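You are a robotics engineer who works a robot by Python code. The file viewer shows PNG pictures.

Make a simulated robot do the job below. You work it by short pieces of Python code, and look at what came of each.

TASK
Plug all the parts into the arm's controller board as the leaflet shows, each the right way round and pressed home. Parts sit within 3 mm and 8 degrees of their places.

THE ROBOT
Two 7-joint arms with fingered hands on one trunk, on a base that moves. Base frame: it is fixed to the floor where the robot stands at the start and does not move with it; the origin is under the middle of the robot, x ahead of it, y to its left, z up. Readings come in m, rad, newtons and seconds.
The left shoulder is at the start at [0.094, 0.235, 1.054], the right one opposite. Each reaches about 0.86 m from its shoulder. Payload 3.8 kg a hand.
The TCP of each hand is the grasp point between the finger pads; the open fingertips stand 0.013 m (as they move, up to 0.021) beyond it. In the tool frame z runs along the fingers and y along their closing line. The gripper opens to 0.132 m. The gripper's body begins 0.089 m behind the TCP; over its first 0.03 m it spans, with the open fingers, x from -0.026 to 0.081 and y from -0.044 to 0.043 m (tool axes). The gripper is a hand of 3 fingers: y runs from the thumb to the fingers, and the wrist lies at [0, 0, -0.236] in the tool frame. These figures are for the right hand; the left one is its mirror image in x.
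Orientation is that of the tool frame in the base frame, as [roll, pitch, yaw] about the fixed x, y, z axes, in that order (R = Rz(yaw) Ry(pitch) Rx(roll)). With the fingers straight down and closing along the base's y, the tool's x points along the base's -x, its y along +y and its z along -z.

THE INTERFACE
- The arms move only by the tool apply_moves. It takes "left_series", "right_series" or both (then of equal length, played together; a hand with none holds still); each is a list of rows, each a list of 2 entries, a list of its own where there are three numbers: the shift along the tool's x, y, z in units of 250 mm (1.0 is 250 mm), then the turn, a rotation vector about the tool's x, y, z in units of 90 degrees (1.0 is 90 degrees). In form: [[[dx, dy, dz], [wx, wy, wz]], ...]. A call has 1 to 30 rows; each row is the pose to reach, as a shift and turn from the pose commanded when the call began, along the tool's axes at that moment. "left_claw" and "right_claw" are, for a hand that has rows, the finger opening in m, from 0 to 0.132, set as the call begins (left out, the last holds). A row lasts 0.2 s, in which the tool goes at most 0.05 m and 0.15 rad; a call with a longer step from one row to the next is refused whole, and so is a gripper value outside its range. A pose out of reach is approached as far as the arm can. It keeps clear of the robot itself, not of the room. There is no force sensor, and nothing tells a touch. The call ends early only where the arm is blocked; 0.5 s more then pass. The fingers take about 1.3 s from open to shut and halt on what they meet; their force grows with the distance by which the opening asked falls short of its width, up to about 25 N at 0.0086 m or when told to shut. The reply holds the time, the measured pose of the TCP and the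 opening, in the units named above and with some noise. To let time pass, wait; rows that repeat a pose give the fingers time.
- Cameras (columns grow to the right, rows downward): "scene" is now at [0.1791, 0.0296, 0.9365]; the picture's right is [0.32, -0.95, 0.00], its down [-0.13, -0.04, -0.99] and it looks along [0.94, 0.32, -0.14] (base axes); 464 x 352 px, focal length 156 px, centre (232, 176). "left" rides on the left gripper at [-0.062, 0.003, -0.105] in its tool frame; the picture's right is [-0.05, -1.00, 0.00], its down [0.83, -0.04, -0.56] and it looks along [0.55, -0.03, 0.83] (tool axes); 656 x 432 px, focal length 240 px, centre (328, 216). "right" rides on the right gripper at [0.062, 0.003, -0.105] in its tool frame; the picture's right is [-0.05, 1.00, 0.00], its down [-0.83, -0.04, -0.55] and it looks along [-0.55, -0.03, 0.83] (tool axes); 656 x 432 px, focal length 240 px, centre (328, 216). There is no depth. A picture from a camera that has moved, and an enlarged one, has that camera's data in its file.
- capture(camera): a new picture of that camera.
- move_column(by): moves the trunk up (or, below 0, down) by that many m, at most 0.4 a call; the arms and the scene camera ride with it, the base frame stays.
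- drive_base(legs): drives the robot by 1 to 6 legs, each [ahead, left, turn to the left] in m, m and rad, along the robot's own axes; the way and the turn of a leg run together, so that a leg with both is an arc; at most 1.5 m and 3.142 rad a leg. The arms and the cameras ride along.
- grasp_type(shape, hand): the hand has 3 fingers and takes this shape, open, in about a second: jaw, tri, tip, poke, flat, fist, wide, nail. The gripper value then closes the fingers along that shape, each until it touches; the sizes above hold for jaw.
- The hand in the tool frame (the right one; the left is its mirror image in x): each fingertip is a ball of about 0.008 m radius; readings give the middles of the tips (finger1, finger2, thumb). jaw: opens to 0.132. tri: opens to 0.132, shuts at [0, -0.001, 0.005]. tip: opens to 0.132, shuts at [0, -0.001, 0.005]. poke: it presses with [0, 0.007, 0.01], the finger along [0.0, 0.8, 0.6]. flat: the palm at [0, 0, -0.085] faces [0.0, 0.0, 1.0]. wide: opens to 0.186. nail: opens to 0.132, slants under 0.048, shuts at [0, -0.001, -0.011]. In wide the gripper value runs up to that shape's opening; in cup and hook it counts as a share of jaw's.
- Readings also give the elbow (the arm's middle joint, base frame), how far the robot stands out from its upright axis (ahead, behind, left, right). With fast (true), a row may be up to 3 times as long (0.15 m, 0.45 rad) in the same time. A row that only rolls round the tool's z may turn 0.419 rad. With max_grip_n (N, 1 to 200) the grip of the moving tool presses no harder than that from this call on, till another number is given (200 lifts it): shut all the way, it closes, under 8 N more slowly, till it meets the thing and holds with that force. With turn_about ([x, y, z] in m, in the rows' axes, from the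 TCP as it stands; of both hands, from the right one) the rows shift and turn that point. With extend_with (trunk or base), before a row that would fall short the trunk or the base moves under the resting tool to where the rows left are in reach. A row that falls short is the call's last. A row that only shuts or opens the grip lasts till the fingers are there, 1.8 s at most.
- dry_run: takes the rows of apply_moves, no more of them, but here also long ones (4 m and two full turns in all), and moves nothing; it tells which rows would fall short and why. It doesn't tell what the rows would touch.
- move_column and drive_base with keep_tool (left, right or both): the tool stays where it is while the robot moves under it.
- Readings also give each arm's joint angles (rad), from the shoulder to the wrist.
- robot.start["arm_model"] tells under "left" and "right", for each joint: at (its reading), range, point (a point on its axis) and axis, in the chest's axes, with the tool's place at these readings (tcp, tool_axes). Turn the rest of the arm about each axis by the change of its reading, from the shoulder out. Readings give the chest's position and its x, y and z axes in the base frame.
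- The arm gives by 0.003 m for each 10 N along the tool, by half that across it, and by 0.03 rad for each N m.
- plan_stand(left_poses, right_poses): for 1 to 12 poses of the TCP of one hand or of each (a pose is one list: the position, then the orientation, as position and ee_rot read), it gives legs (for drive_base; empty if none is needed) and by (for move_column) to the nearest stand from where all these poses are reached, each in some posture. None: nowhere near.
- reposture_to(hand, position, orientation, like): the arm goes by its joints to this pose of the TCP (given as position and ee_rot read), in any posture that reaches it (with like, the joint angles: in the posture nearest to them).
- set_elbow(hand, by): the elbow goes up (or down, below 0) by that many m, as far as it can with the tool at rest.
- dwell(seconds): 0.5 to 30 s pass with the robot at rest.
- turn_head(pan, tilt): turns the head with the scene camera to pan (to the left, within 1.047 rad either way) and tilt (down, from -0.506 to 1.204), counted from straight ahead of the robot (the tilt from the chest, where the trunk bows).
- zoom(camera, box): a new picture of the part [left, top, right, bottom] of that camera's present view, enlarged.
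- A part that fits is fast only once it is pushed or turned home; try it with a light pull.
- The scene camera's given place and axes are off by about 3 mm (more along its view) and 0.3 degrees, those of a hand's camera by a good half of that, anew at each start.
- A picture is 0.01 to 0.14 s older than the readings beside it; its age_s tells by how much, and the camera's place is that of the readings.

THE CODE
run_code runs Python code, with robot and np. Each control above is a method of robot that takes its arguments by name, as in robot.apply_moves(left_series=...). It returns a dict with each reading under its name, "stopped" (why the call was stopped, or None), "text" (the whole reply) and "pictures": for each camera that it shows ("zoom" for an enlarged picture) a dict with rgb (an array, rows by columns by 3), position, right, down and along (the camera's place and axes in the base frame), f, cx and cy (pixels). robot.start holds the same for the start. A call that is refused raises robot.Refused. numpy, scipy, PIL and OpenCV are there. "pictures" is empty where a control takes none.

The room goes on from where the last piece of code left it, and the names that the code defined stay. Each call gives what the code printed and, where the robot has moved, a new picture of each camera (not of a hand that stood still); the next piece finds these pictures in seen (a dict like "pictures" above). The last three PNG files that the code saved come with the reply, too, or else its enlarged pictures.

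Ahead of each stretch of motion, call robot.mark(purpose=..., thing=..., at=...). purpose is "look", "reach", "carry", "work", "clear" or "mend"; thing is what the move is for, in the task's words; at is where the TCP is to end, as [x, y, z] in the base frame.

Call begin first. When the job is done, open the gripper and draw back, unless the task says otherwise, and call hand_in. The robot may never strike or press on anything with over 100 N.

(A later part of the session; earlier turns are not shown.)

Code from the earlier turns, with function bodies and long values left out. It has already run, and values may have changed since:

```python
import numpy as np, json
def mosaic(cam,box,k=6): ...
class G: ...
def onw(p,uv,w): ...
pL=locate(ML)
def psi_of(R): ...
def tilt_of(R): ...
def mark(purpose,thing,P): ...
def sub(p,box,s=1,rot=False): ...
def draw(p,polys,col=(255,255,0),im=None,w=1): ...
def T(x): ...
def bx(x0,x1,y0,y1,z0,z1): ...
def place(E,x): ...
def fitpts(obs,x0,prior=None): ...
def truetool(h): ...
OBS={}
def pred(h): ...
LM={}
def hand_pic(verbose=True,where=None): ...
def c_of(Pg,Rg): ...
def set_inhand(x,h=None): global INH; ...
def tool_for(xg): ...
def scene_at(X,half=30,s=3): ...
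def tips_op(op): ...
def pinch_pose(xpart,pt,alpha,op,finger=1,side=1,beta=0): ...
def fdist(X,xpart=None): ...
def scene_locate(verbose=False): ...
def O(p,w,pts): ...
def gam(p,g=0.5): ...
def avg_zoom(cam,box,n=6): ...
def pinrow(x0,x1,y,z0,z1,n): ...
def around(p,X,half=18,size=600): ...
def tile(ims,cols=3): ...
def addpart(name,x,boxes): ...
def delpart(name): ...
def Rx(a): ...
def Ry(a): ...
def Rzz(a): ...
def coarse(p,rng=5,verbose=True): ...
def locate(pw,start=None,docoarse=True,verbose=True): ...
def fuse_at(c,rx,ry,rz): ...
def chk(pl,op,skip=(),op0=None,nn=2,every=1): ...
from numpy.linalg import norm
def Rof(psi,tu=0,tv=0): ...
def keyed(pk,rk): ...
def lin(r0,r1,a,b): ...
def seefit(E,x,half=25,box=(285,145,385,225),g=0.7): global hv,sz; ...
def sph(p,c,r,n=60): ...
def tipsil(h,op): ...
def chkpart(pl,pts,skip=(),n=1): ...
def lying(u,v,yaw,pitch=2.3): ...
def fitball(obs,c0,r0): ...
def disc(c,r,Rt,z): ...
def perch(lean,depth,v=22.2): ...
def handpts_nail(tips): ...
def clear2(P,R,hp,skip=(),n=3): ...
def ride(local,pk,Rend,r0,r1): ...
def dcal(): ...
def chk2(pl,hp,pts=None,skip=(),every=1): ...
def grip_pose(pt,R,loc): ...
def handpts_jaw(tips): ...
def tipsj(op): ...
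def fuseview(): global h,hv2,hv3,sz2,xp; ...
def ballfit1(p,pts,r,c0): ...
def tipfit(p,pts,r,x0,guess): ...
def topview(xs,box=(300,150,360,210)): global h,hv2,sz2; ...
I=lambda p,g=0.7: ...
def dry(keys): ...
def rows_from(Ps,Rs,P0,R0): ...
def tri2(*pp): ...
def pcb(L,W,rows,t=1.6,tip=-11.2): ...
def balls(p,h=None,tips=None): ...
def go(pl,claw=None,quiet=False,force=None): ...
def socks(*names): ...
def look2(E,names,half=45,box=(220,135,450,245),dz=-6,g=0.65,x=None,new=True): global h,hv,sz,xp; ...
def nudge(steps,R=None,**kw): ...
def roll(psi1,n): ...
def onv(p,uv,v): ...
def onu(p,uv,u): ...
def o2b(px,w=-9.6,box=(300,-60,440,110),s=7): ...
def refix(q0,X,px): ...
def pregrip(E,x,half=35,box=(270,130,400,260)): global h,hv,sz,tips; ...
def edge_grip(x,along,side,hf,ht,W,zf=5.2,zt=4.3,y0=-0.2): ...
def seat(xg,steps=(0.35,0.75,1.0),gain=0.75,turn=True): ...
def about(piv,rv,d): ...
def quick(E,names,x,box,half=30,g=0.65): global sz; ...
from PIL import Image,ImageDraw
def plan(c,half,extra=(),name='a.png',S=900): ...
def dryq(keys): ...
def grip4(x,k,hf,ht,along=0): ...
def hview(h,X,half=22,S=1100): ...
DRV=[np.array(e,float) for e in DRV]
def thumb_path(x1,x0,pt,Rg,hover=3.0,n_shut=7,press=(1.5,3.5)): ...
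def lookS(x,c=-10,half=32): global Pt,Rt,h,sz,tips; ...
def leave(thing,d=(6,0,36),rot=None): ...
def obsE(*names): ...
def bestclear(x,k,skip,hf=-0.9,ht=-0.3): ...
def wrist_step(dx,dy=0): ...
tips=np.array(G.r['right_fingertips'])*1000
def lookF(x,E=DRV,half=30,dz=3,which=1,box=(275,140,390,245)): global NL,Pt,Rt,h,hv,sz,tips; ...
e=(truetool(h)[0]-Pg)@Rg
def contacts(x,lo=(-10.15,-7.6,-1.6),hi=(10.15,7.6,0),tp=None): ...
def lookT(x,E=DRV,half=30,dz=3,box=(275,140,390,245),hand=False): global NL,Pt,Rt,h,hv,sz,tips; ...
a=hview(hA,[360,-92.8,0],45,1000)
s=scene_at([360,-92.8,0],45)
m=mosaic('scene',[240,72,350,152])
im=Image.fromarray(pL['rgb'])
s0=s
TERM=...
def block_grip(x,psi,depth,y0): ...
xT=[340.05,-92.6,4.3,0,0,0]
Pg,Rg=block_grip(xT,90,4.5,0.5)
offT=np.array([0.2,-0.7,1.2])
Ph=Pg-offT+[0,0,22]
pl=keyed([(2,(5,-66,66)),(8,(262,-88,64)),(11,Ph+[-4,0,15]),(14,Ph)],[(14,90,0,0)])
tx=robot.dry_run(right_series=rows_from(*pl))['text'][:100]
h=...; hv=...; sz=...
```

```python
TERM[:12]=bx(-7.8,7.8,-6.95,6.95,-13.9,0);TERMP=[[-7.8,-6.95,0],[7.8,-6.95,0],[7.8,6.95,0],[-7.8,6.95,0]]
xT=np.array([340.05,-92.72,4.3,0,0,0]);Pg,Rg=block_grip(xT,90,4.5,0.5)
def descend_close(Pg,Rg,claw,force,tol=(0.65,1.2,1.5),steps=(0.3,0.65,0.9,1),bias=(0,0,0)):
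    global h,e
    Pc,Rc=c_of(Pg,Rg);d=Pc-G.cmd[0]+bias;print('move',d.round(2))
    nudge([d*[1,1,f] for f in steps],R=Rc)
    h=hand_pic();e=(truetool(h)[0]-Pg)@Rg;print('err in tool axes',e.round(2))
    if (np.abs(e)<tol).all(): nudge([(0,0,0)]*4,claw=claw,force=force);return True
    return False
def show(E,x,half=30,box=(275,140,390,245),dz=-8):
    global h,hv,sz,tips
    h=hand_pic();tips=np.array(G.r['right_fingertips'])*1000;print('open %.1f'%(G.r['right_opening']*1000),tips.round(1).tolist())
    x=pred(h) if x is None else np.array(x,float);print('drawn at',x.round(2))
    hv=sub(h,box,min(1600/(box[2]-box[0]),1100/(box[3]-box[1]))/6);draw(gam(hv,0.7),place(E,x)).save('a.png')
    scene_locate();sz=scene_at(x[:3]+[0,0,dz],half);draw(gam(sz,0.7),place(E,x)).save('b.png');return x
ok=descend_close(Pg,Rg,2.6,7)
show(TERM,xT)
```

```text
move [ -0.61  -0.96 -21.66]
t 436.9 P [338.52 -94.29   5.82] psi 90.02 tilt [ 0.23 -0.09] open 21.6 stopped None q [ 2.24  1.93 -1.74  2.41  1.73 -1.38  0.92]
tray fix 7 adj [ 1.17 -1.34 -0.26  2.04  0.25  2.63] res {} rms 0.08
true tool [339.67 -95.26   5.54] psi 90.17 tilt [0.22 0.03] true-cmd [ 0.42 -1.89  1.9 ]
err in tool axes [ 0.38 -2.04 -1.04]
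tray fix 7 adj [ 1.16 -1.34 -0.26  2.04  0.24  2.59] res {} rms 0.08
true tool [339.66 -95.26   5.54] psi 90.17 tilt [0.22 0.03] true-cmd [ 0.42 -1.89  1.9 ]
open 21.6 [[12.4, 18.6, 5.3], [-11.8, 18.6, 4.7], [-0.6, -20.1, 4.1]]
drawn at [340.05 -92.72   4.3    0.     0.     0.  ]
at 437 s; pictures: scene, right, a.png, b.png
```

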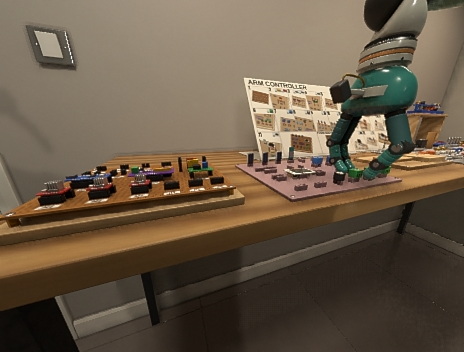

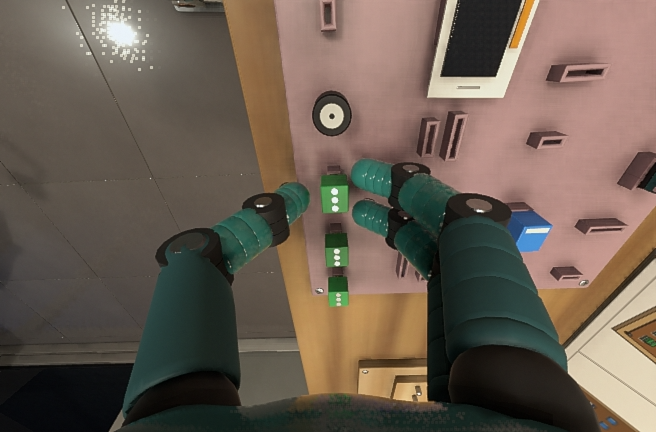

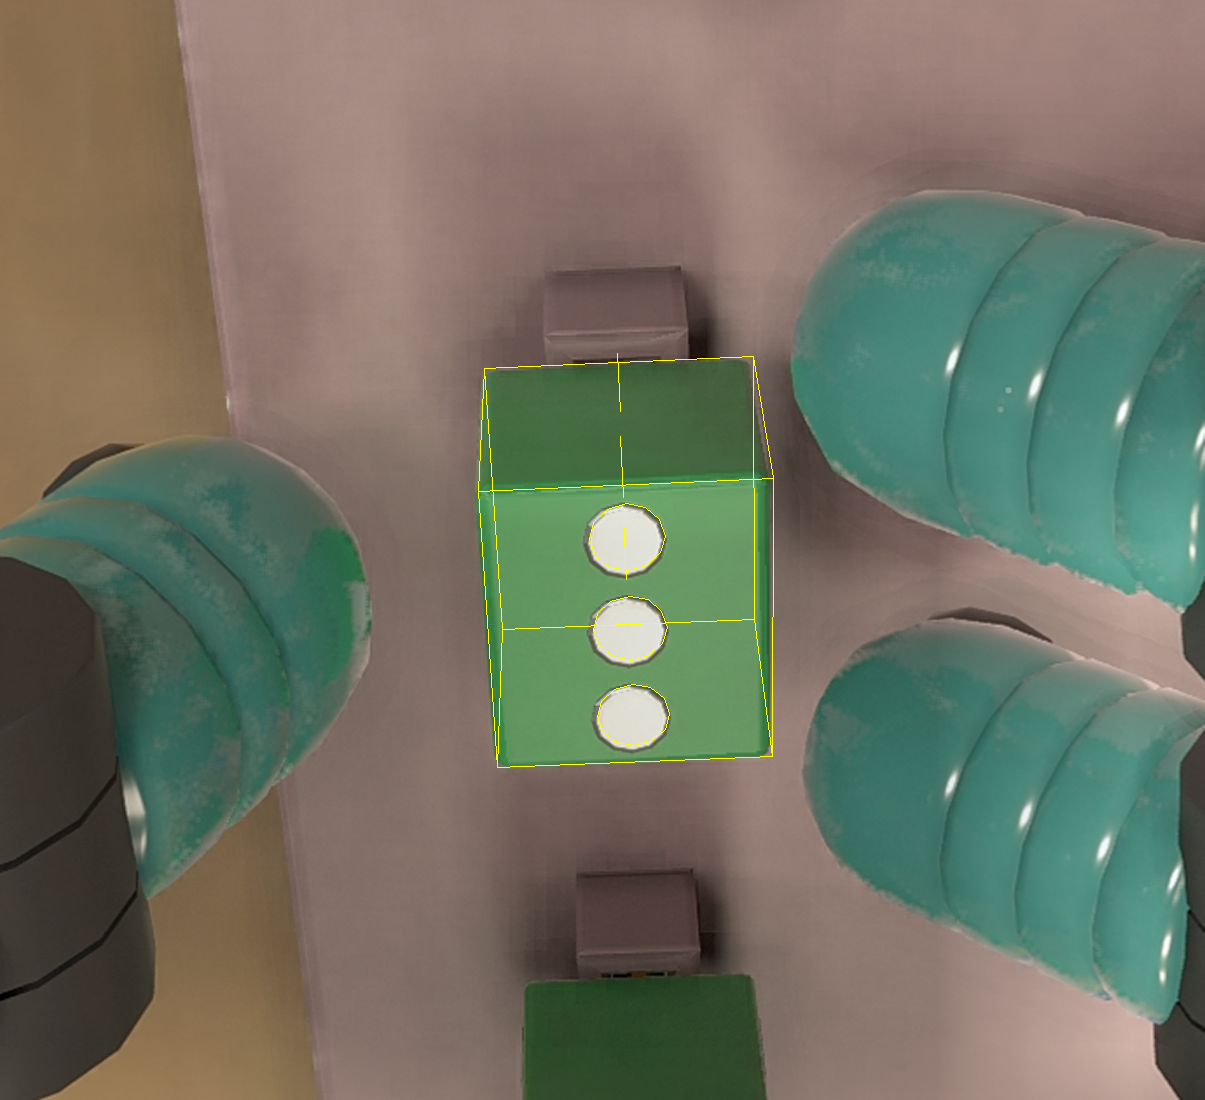

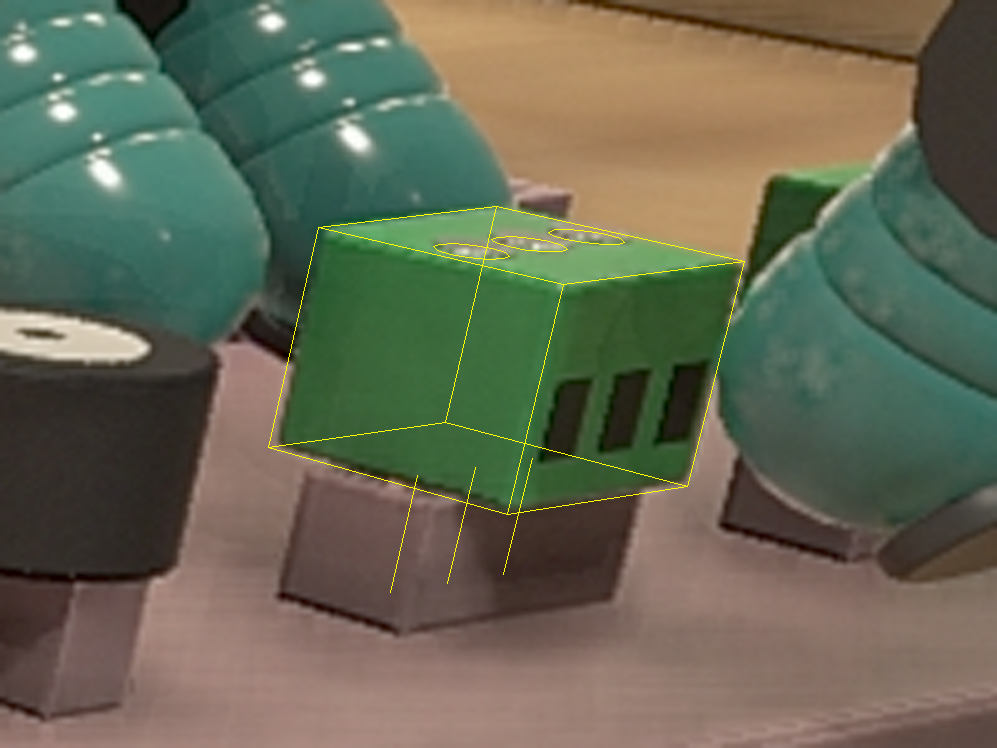

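```python
r=nudge([(0.2,1.6,-0.3)])
r=nudge([(0,0,0)]*4,claw=2.6,force=7)
show(TERM,xT)
```

```text
t 437.5 P [340.73 -92.38   4.92] psi 89.97 tilt [0.   0.09] open 21.6 stopped None q [ 2.24  1.92 -1.74  2.4   1.73 -1.37  0.91]
t 439.0 P [340.63 -92.4    4.92] psi 89.97 tilt [0.   0.15] open 9.5 stopped None q [ 2.24  1.92 -1.74  2.4   1.73 -1.37  0.91]
tray fix 7 adj [-0.38 -1.11 -0.7  -2.19 -0.23  2.83] res {} rms 0.07
true tool [340.28 -93.57   4.23] psi 90.13 tilt [0.01 0.02] true-cmd [ 0.84 -1.81  0.9 ]
open 9.5 [[11.8, 12.3, 4.9], [-11.2, 13.4, 4.9], [-0.4, -14.0, 4.4]]
drawn at [340.05 -92.72   4.3    0.     0.     0.  ]
at 439 s; pictures: scene, right, a.png, b.png
```

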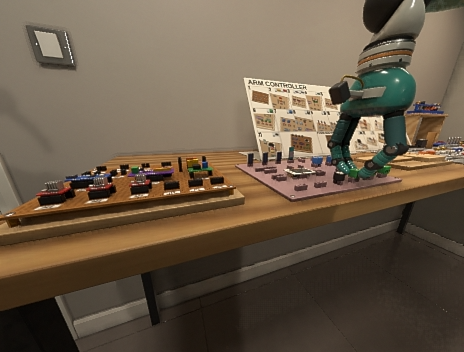

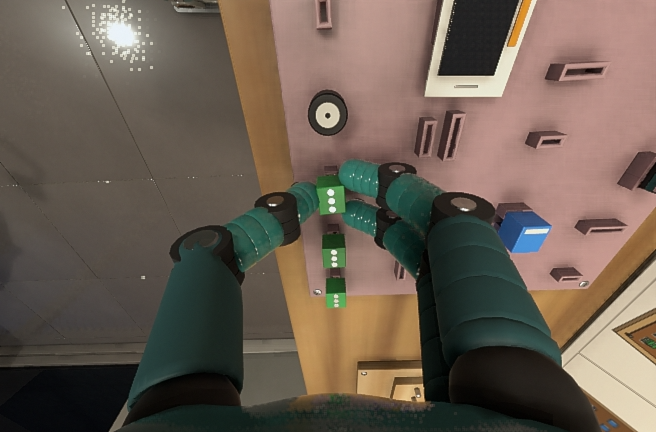

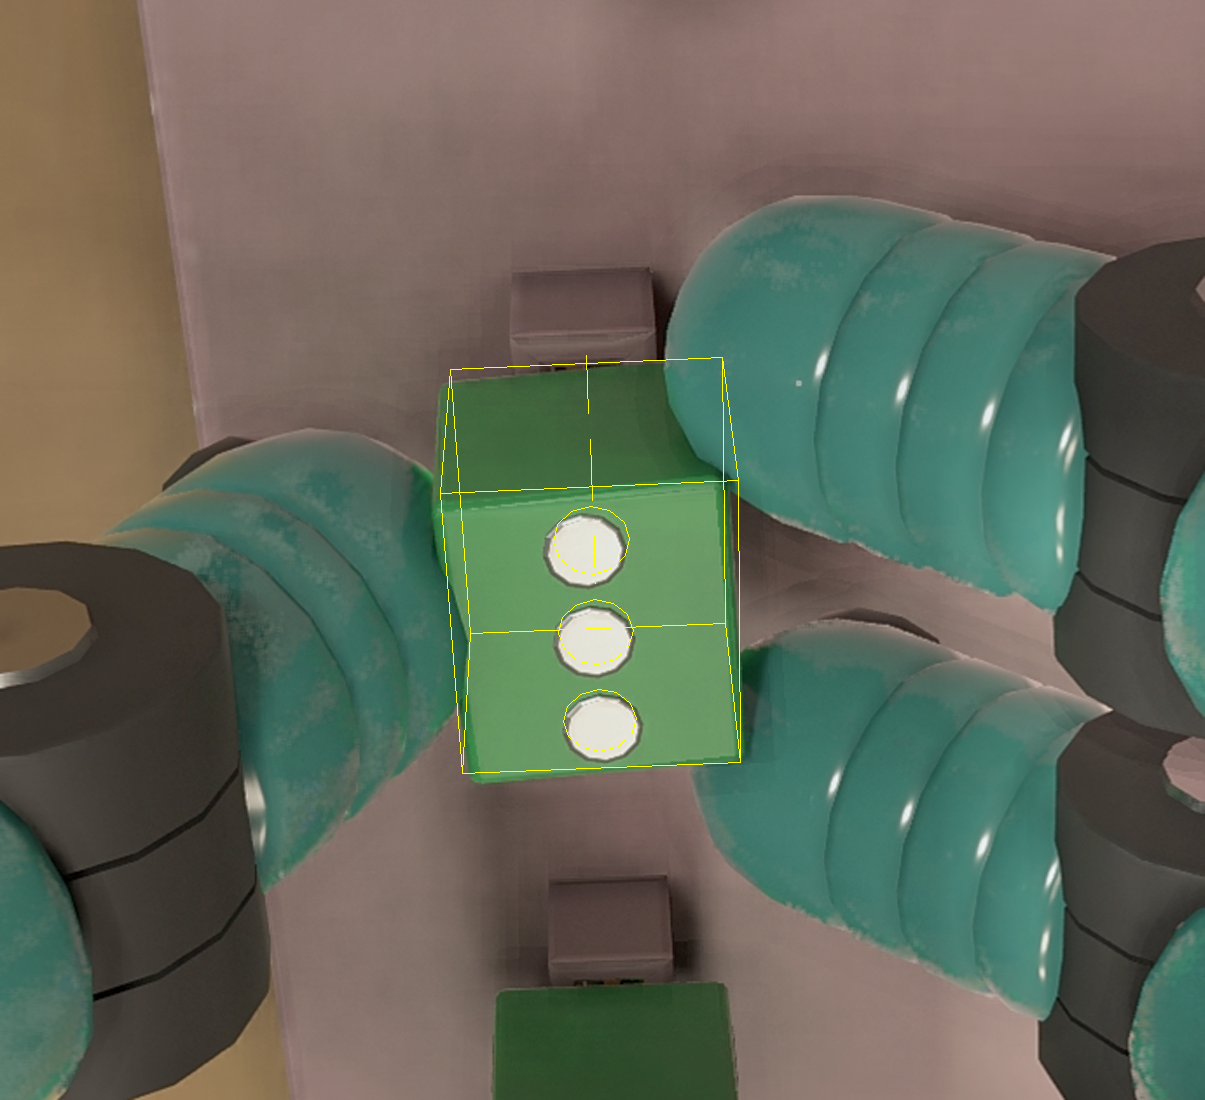

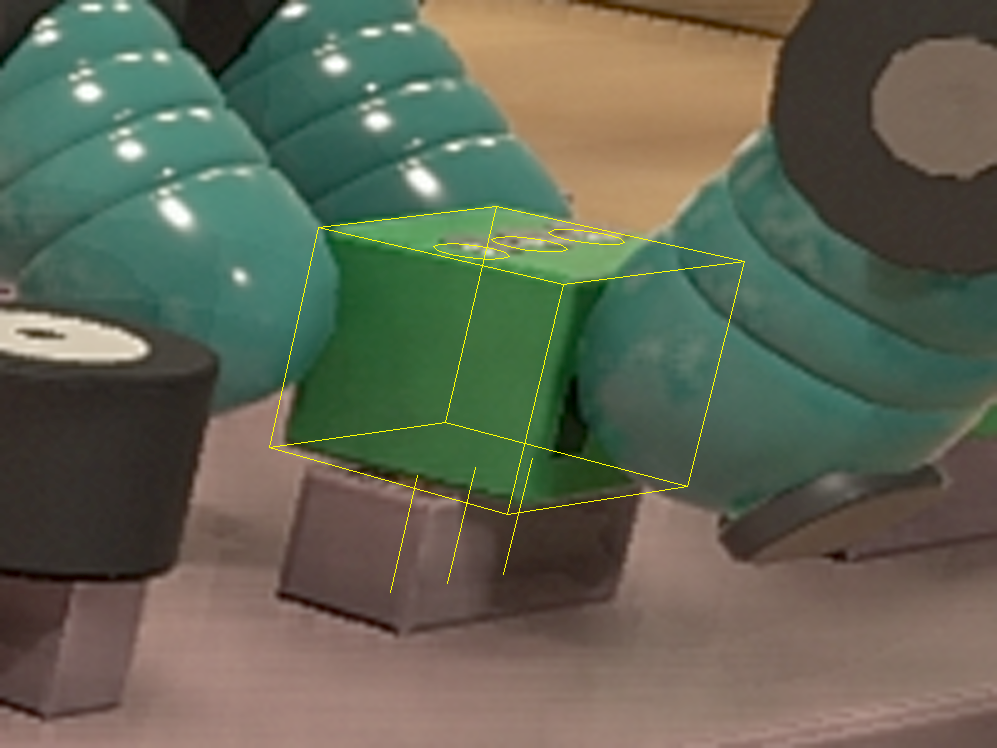

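```python
set_inhand([340.35,-92.72,4.6,0,0,3.3])
mark('carry','green terminal',[32,-68,30])
r=nudge([(0,0.1,1.5),(0,0.3,5),(0,0.5,10),(0,0.6,14)])
xl=show(TERM,None,dz=-11)
```

```text
in hand [-0.07  0.85 -0.37]
t 440.3 P [338.12 -90.81  18.22] psi 90.08 tilt [0.17 0.03] open 9.9 stopped None q [ 2.26  1.93 -1.71  2.39  1.77 -1.41  0.9 ]
tray fix 8 adj [ 2.   -1.3   0.16 -0.54  0.81  1.01] res {} rms 0.07
true tool [340.03 -92.1   18.33] psi 90.14 tilt [0.13 0.  ] true-cmd [ 0.59 -0.94  0.99]
open 9.9 [[11.8, 12.3, 4.9], [-11.2, 13.4, 4.9], [-0.4, -14.0, 4.4]]
drawn at [340.1  -91.25  18.7   -0.03  -0.11   3.31]
at 440 s; pictures: scene, right, a.png, b.png
```

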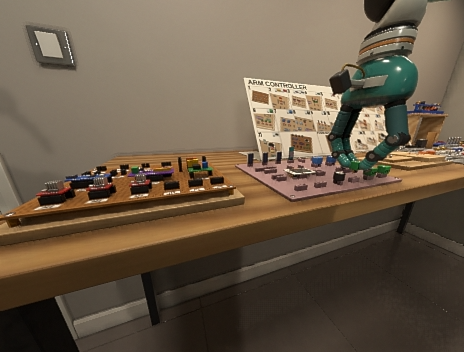

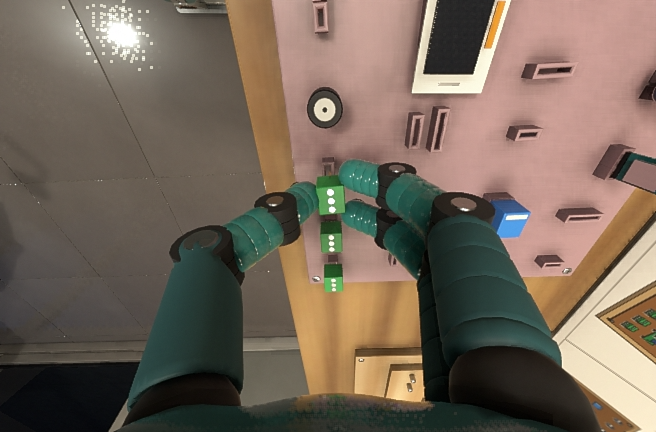

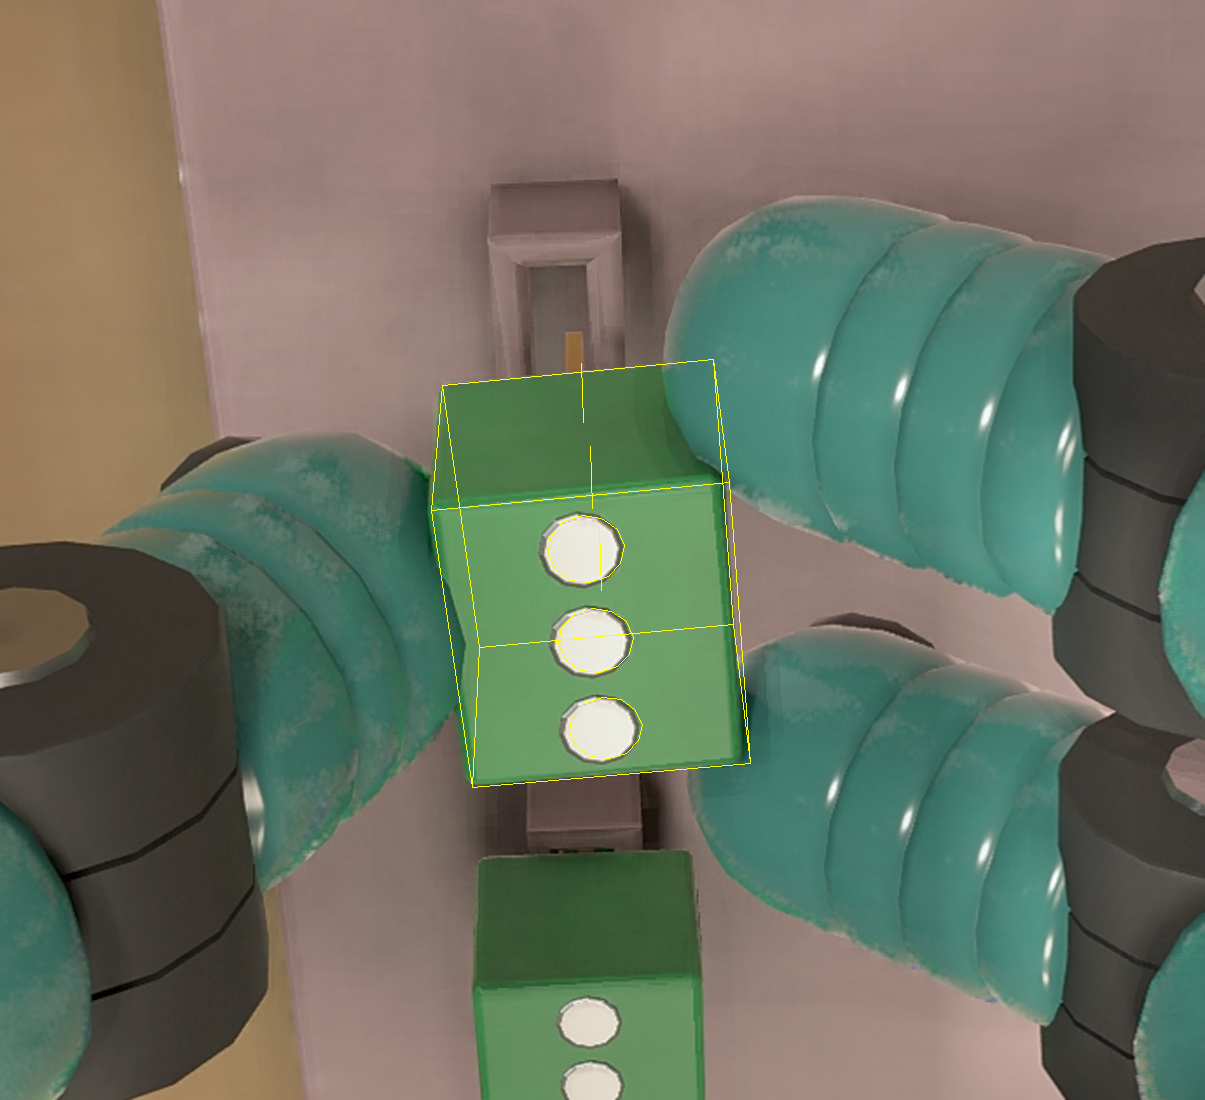

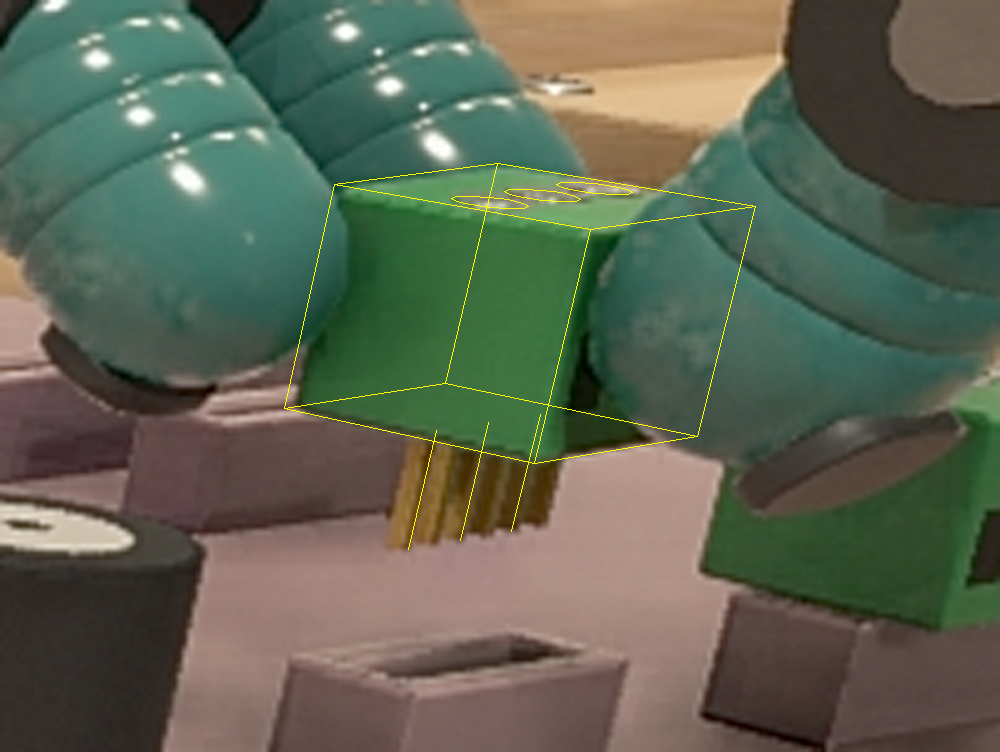

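```python
TERM=bx(-7.8,7.8,-6.95,6.95,-13.9,0)+[np.array([[x,0,-13.9],[x,0,-21.1]]) for x in (-6.5,0,6.5)]+TERM[15:]
SCR=[[-5,0,0.2],[0,0,0.2],[5,0,0.2]]
xl2,res=fitpts([(hv,SCR+[TERMP[0],TERMP[1],[-7.8,-6.95,-13.9],[-6.5,0,-21.1]],[(581,550),(591,641),(600,729),(429,507),(470,788),(439,385),(574,333)])],xl,prior=[9,9,0.3,3,2,9]);print(xl2.round(2),np.round(res,2))
set_inhand(xl2);OBS.pop('term0')
def carry(xg,off,E=None,pts=None,op=10,hi=60,n=None,skip=(),turn=None,run=True):
    P0,R0=G.cmd;Pg,Rg=tool_for(xg);Ph=Pg-np.array(off);a0=(psi_of(R0),*tilt_of(R0));ps=psi_of(Rg) if turn is None else turn
    ps+=360*np.round((a0[0]-ps)/360) if turn is None else 0
    L=norm((Ph-P0)[:2]);u=np.r_[(Ph-P0)[:2]/L,0];m=max(3,int(np.ceil((L-70)/38)));zt=max(hi,P0[2]+25)
    k=[(2,P0+u*4+[0,0,15]),(5,np.r_[(P0+u*45)[:2],zt-6]),(5+m//2+1,np.r_[(P0+u*(45+(L-70)*(m//2+1)/(m+1)))[:2],zt]),(6+m,np.r_[(Ph-u*25)[:2],max(zt-4,Ph[2]+20)]),(9+m,Ph-u*1+[0,0,11]),(12+m,Ph)]
    pl=keyed(k,[(1,*a0)]+lin(1,10+m,a0,(ps,*tilt_of(Rg))))
    chk2(pl,handpts_jaw(tipsj(op)),pts=pts,skip=skip,every=3);tx=robot.dry_run(right_series=rows_from(*pl))['text'][:120];print(tx)
    if run and tx.startswith('every'): go(pl)
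    return pl
TP=[[x,0,-21.1] for x in (-6.5,6.5)]
pl=carry([32.03,-67.95,33.8,0,0,0],[0.2,-0.8,2.4],pts=TP,hi=62)
look2(TERM,('sX0',),25,(275,140,390,245),dz=-14)
```

```text
[339.95 -91.47  18.72  -0.12   0.22   3.35] [ 0.03 -0.    0.05  0.01  0.09 -0.02 -0.08  0.1  -0.06 -0.11 -0.05 -0.12  0.02  0.13 -0.   -0.    0.01 -0.    0.02  0.  ]
in hand [ 0.08  0.63 -0.39]
rows 19 max step 35.3 mm 0.004 rad
0 [338.9 -92.   23.9] [(17.6, 'buzz', 'f1'), (18.6, 'term1', 'f2')] (21.3, 'tray')
3 [313.2 -90.1  51.4] [(34.6, 'buzz', 'thn'), (50.9, 'disp.0', 'f1n')] (28.0, 'buzz')
6 [241.4 -84.6  61.3] [(57.1, 'yelholder', 'thn'), (57.5, 'redholder', 'thn')] (50.6, 'yelholder')
9 [143.3 -77.2  62.7] [(48.4, 'sX2', 'f1n'), (51.2, 'board', 'f1n')] (48.7, 'board')
12 [ 57.4 -70.6  59. ] [(35.2, 'buck.1', 'f2n'), (36.4, 'sX1', 'f2n')] (29.8, 'sX1')
15 [ 33.5 -68.8  43. ] [(18.3, 'M3.1', 'f1'), (21.2, 'M3.0', 'f1n')] (13.8, 'sX0')
18 [ 32.5 -68.7  32. ] [(12.4, 'M3.1', 'f1'), (12.4, 'sX0', 'f2n')] (2.8, 'sX0')
every row is in reach
right fingertips at the last pose, as now bent (base frame): [[0.617, 0.414, 0.872], [0.613, 0.39,
t 444.4 P [ 32.31 -67.57  32.42] psi 86.93 tilt [-0.07 -0.2 ] open 10.4 stopped None q [ 2.47  0.87 -1.67  2.09  1.92 -1.24  1.7 ]
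board fix nh 1897 dpos [ 0.11 -1.39  1.21] drot [-1.5 -0.8  2. ]
true tool [ 32.53 -68.99  33.68] psi 87.05 tilt [-0.02 -0.29] true-cmd [ 0.65 -1.21  2.67]
tips [[11.8, 12.3, 4.9], [-11.2, 13.4, 4.9], [-0.4, -14.0, 4.4]] open 10.4
pred [ 32.48 -68.35  34.07  -0.4    0.36   0.26]
at 444 s; pictures: scene, right, a.png, b.png
```

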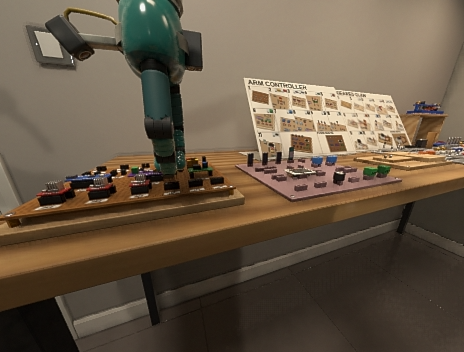

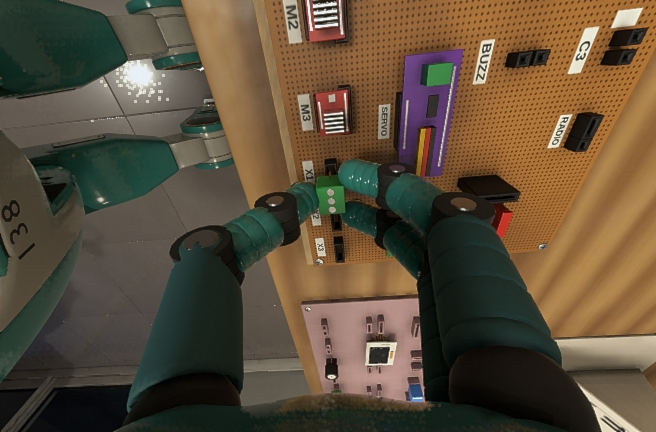

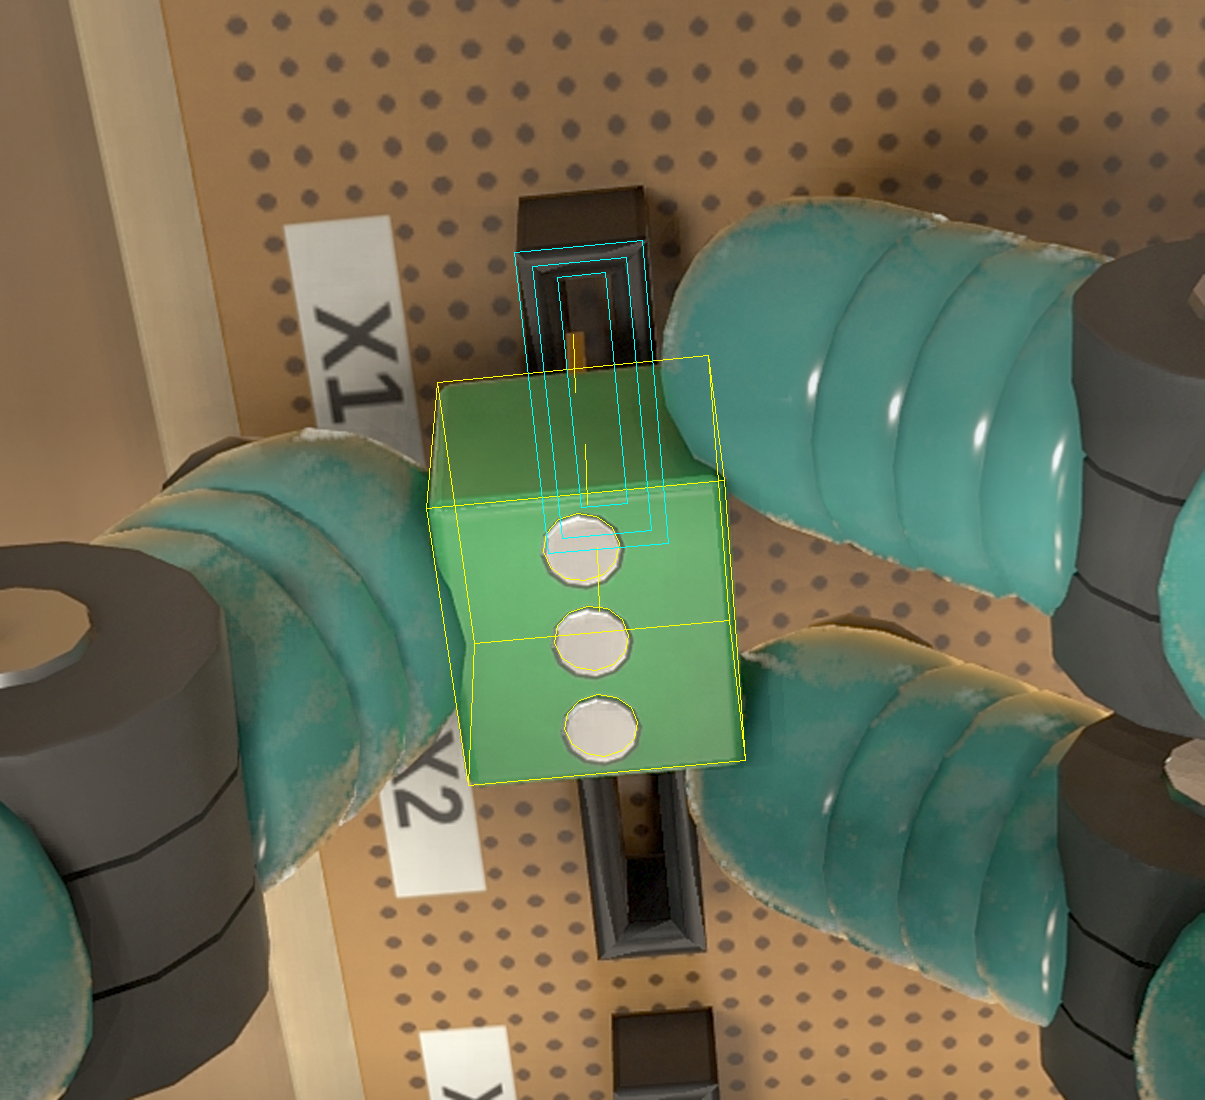

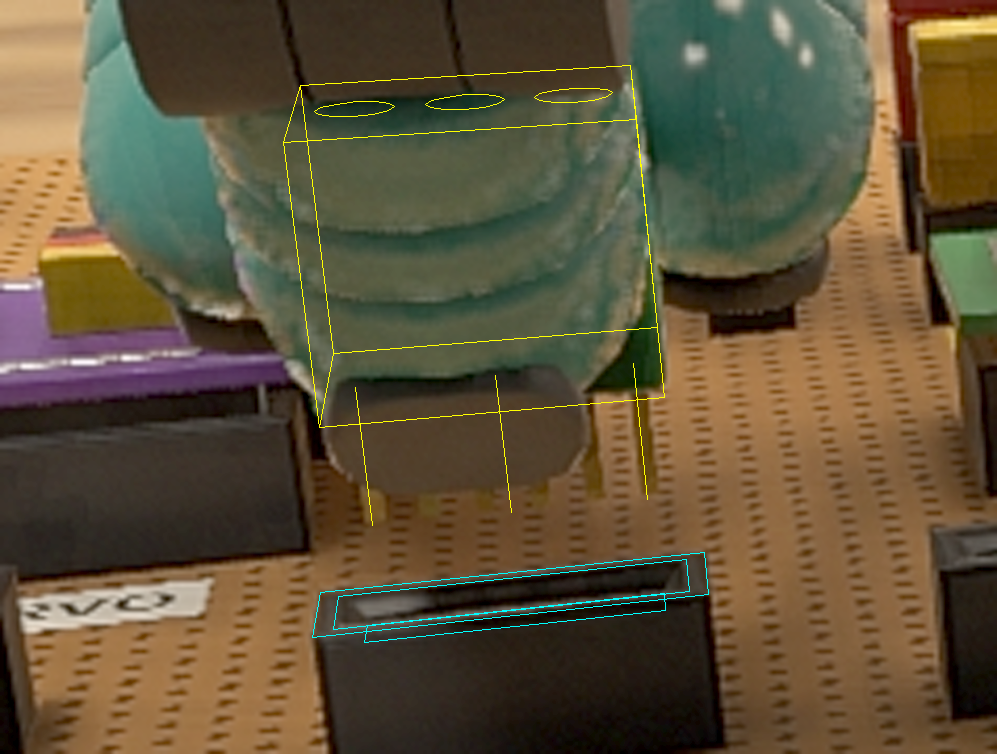

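```python
import inspect
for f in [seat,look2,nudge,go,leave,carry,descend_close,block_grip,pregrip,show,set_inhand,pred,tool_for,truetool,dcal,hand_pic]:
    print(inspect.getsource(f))
look2(TERM,('sX0',),25,(275,140,390,245),dz=-14)
```

```text
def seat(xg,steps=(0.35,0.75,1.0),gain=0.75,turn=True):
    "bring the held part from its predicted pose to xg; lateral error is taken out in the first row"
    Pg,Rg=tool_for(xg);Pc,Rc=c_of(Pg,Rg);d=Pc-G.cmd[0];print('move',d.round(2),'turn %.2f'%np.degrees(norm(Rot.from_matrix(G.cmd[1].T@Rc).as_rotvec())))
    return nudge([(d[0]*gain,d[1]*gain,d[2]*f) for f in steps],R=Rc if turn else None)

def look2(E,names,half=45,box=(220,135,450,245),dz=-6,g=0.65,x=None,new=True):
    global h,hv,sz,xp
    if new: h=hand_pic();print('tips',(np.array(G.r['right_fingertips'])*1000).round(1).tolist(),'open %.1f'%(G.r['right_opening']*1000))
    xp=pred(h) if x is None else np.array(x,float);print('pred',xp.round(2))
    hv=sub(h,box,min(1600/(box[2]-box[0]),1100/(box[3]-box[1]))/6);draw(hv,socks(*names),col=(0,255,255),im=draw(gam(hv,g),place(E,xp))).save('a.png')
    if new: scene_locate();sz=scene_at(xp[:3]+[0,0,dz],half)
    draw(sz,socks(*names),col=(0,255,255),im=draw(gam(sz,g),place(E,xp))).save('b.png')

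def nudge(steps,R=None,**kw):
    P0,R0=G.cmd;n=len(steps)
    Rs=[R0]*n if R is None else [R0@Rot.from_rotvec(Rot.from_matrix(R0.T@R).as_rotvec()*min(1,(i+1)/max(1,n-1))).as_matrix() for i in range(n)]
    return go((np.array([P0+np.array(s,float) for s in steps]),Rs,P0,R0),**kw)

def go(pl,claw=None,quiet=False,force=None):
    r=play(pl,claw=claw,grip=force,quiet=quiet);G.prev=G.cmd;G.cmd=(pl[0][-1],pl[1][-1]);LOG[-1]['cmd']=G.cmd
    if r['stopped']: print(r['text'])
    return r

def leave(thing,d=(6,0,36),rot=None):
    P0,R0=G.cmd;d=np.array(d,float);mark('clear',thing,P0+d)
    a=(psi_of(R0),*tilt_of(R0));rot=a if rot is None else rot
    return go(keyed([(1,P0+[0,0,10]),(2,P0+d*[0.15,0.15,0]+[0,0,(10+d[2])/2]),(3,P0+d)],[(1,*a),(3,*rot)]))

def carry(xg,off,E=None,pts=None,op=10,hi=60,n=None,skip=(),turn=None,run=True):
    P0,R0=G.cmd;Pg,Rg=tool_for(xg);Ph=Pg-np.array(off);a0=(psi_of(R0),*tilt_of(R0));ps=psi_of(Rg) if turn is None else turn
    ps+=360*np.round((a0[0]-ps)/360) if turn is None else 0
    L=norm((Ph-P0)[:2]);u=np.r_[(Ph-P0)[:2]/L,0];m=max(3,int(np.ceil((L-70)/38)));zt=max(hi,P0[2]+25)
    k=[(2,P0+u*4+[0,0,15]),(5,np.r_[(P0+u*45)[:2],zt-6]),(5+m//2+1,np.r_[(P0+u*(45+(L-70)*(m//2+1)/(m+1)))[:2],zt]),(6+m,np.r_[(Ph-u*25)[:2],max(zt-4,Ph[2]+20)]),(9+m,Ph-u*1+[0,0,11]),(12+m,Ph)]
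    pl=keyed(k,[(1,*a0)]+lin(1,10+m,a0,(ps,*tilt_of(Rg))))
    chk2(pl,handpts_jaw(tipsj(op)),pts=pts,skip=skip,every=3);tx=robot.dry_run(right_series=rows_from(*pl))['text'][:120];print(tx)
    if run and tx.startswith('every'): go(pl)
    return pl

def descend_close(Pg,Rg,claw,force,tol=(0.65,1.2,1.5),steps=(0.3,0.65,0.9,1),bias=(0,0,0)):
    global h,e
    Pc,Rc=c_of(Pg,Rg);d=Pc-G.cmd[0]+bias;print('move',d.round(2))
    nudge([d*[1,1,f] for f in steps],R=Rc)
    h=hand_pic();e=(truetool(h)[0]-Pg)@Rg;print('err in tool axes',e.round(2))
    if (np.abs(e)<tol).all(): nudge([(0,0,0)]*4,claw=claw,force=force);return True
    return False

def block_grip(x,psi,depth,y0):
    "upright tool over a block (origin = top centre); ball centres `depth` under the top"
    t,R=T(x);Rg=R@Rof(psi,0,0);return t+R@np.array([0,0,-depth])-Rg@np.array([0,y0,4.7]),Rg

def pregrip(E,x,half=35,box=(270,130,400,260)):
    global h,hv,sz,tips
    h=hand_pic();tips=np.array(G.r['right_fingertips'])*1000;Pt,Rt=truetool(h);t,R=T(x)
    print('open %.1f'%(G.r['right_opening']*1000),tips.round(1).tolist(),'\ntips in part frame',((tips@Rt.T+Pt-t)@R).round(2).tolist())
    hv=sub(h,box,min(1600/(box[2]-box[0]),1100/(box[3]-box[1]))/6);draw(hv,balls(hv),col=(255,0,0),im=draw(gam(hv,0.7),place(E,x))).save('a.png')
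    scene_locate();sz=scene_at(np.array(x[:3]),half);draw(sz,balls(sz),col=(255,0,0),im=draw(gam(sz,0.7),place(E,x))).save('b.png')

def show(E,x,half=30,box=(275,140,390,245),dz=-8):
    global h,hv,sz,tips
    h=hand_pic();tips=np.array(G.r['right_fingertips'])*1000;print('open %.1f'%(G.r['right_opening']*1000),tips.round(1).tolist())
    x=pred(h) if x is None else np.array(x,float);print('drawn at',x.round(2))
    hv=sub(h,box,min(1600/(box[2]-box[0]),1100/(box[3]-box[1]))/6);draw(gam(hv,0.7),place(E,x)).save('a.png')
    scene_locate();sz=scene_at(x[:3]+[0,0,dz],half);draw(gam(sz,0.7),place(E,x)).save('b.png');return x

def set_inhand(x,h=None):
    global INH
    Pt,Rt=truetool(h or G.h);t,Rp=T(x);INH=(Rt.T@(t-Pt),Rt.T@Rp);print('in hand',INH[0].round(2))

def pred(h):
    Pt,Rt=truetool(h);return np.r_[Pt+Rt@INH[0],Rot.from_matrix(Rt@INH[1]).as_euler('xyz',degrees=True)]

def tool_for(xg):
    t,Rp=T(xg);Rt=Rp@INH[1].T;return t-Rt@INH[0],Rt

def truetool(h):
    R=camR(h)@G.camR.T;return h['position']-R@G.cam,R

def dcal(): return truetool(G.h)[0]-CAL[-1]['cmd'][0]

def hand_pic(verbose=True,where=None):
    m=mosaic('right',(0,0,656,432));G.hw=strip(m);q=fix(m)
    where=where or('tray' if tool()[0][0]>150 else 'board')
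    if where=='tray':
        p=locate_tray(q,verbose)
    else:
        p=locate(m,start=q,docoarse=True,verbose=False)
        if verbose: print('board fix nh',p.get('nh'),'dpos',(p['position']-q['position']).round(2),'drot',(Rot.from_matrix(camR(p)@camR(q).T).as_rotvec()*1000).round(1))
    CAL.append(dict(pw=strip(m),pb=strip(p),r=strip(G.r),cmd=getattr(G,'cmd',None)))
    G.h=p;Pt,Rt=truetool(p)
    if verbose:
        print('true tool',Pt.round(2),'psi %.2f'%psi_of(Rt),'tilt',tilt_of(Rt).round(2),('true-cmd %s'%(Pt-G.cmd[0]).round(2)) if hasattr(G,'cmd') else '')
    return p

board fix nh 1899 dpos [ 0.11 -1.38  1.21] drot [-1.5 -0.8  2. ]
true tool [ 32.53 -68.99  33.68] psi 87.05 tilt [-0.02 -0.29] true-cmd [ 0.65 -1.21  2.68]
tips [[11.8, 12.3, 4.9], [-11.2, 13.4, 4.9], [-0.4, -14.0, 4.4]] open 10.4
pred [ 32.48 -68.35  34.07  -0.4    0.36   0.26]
at 444 s; pictures: a.png, b.png
```

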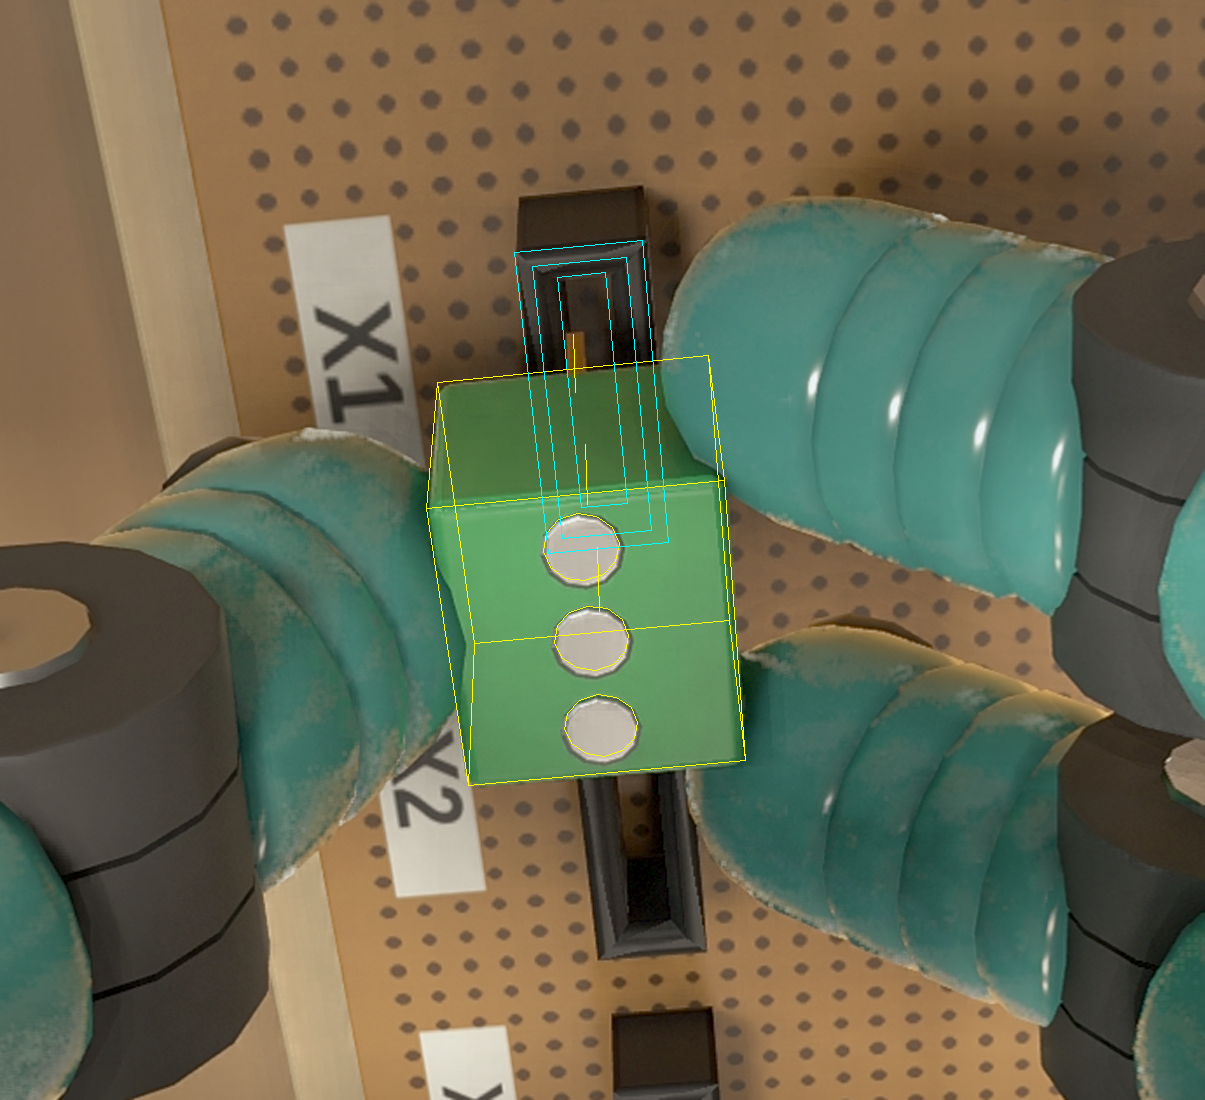

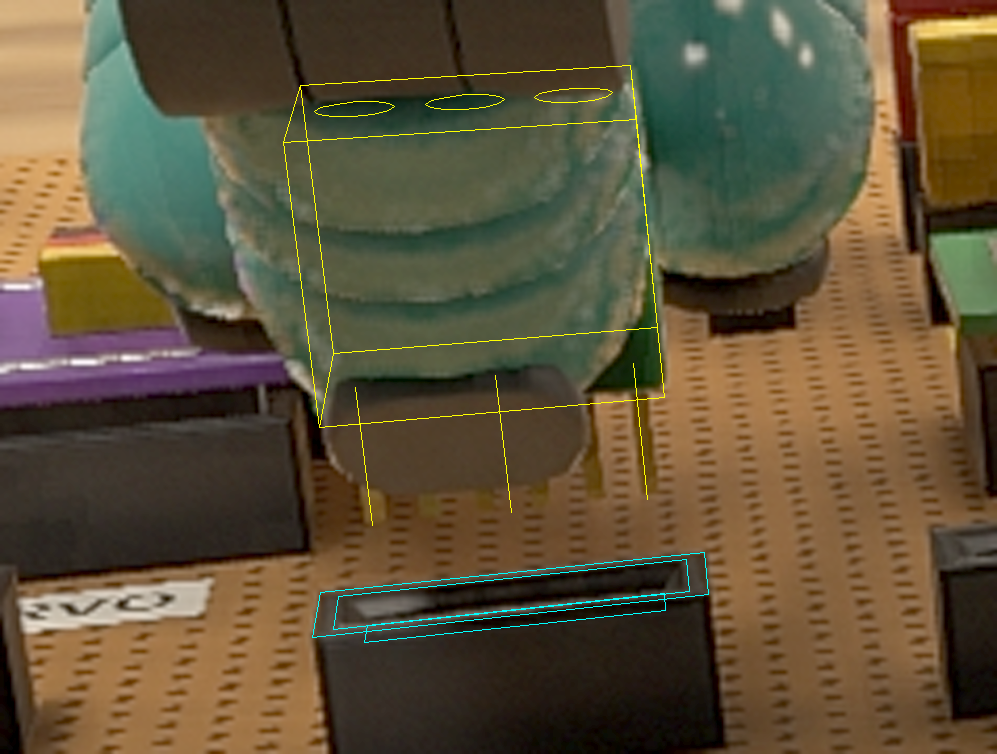

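```python
mark('carry','green terminal',tool_for([32.03,-67.95,29.0,0,0,0])[0])
seat([32.03,-67.95,28.8,0,0,0],gain=0.85,turn=False)
look2(TERM,('sX0',),25,(275,140,390,245),dz=-14)
```

```text
move [-0.45  0.41 -5.28] turn 0.60
t 445.3 P [ 31.46 -67.32  29.22] psi 86.93 tilt [-0.07 -0.2 ] open 10.5 stopped None q [ 2.46  0.86 -1.68  2.09  1.9  -1.24  1.7 ]
board fix nh 1883 dpos [ 0.2  -1.14 -0.34] drot [-1.3 -0.8  1.5]
true tool [ 31.76 -68.5   28.93] psi 87.02 tilt [-0.02 -0.28] true-cmd [ 0.27 -1.06  3.2 ]
tips [[11.8, 12.3, 4.9], [-11.2, 13.4, 4.9], [-0.4, -14.0, 4.4]] open 10.5
pred [ 31.71 -67.86  29.32  -0.39   0.37   0.23]
at 445 s; pictures: scene, right, a.png, b.png
```

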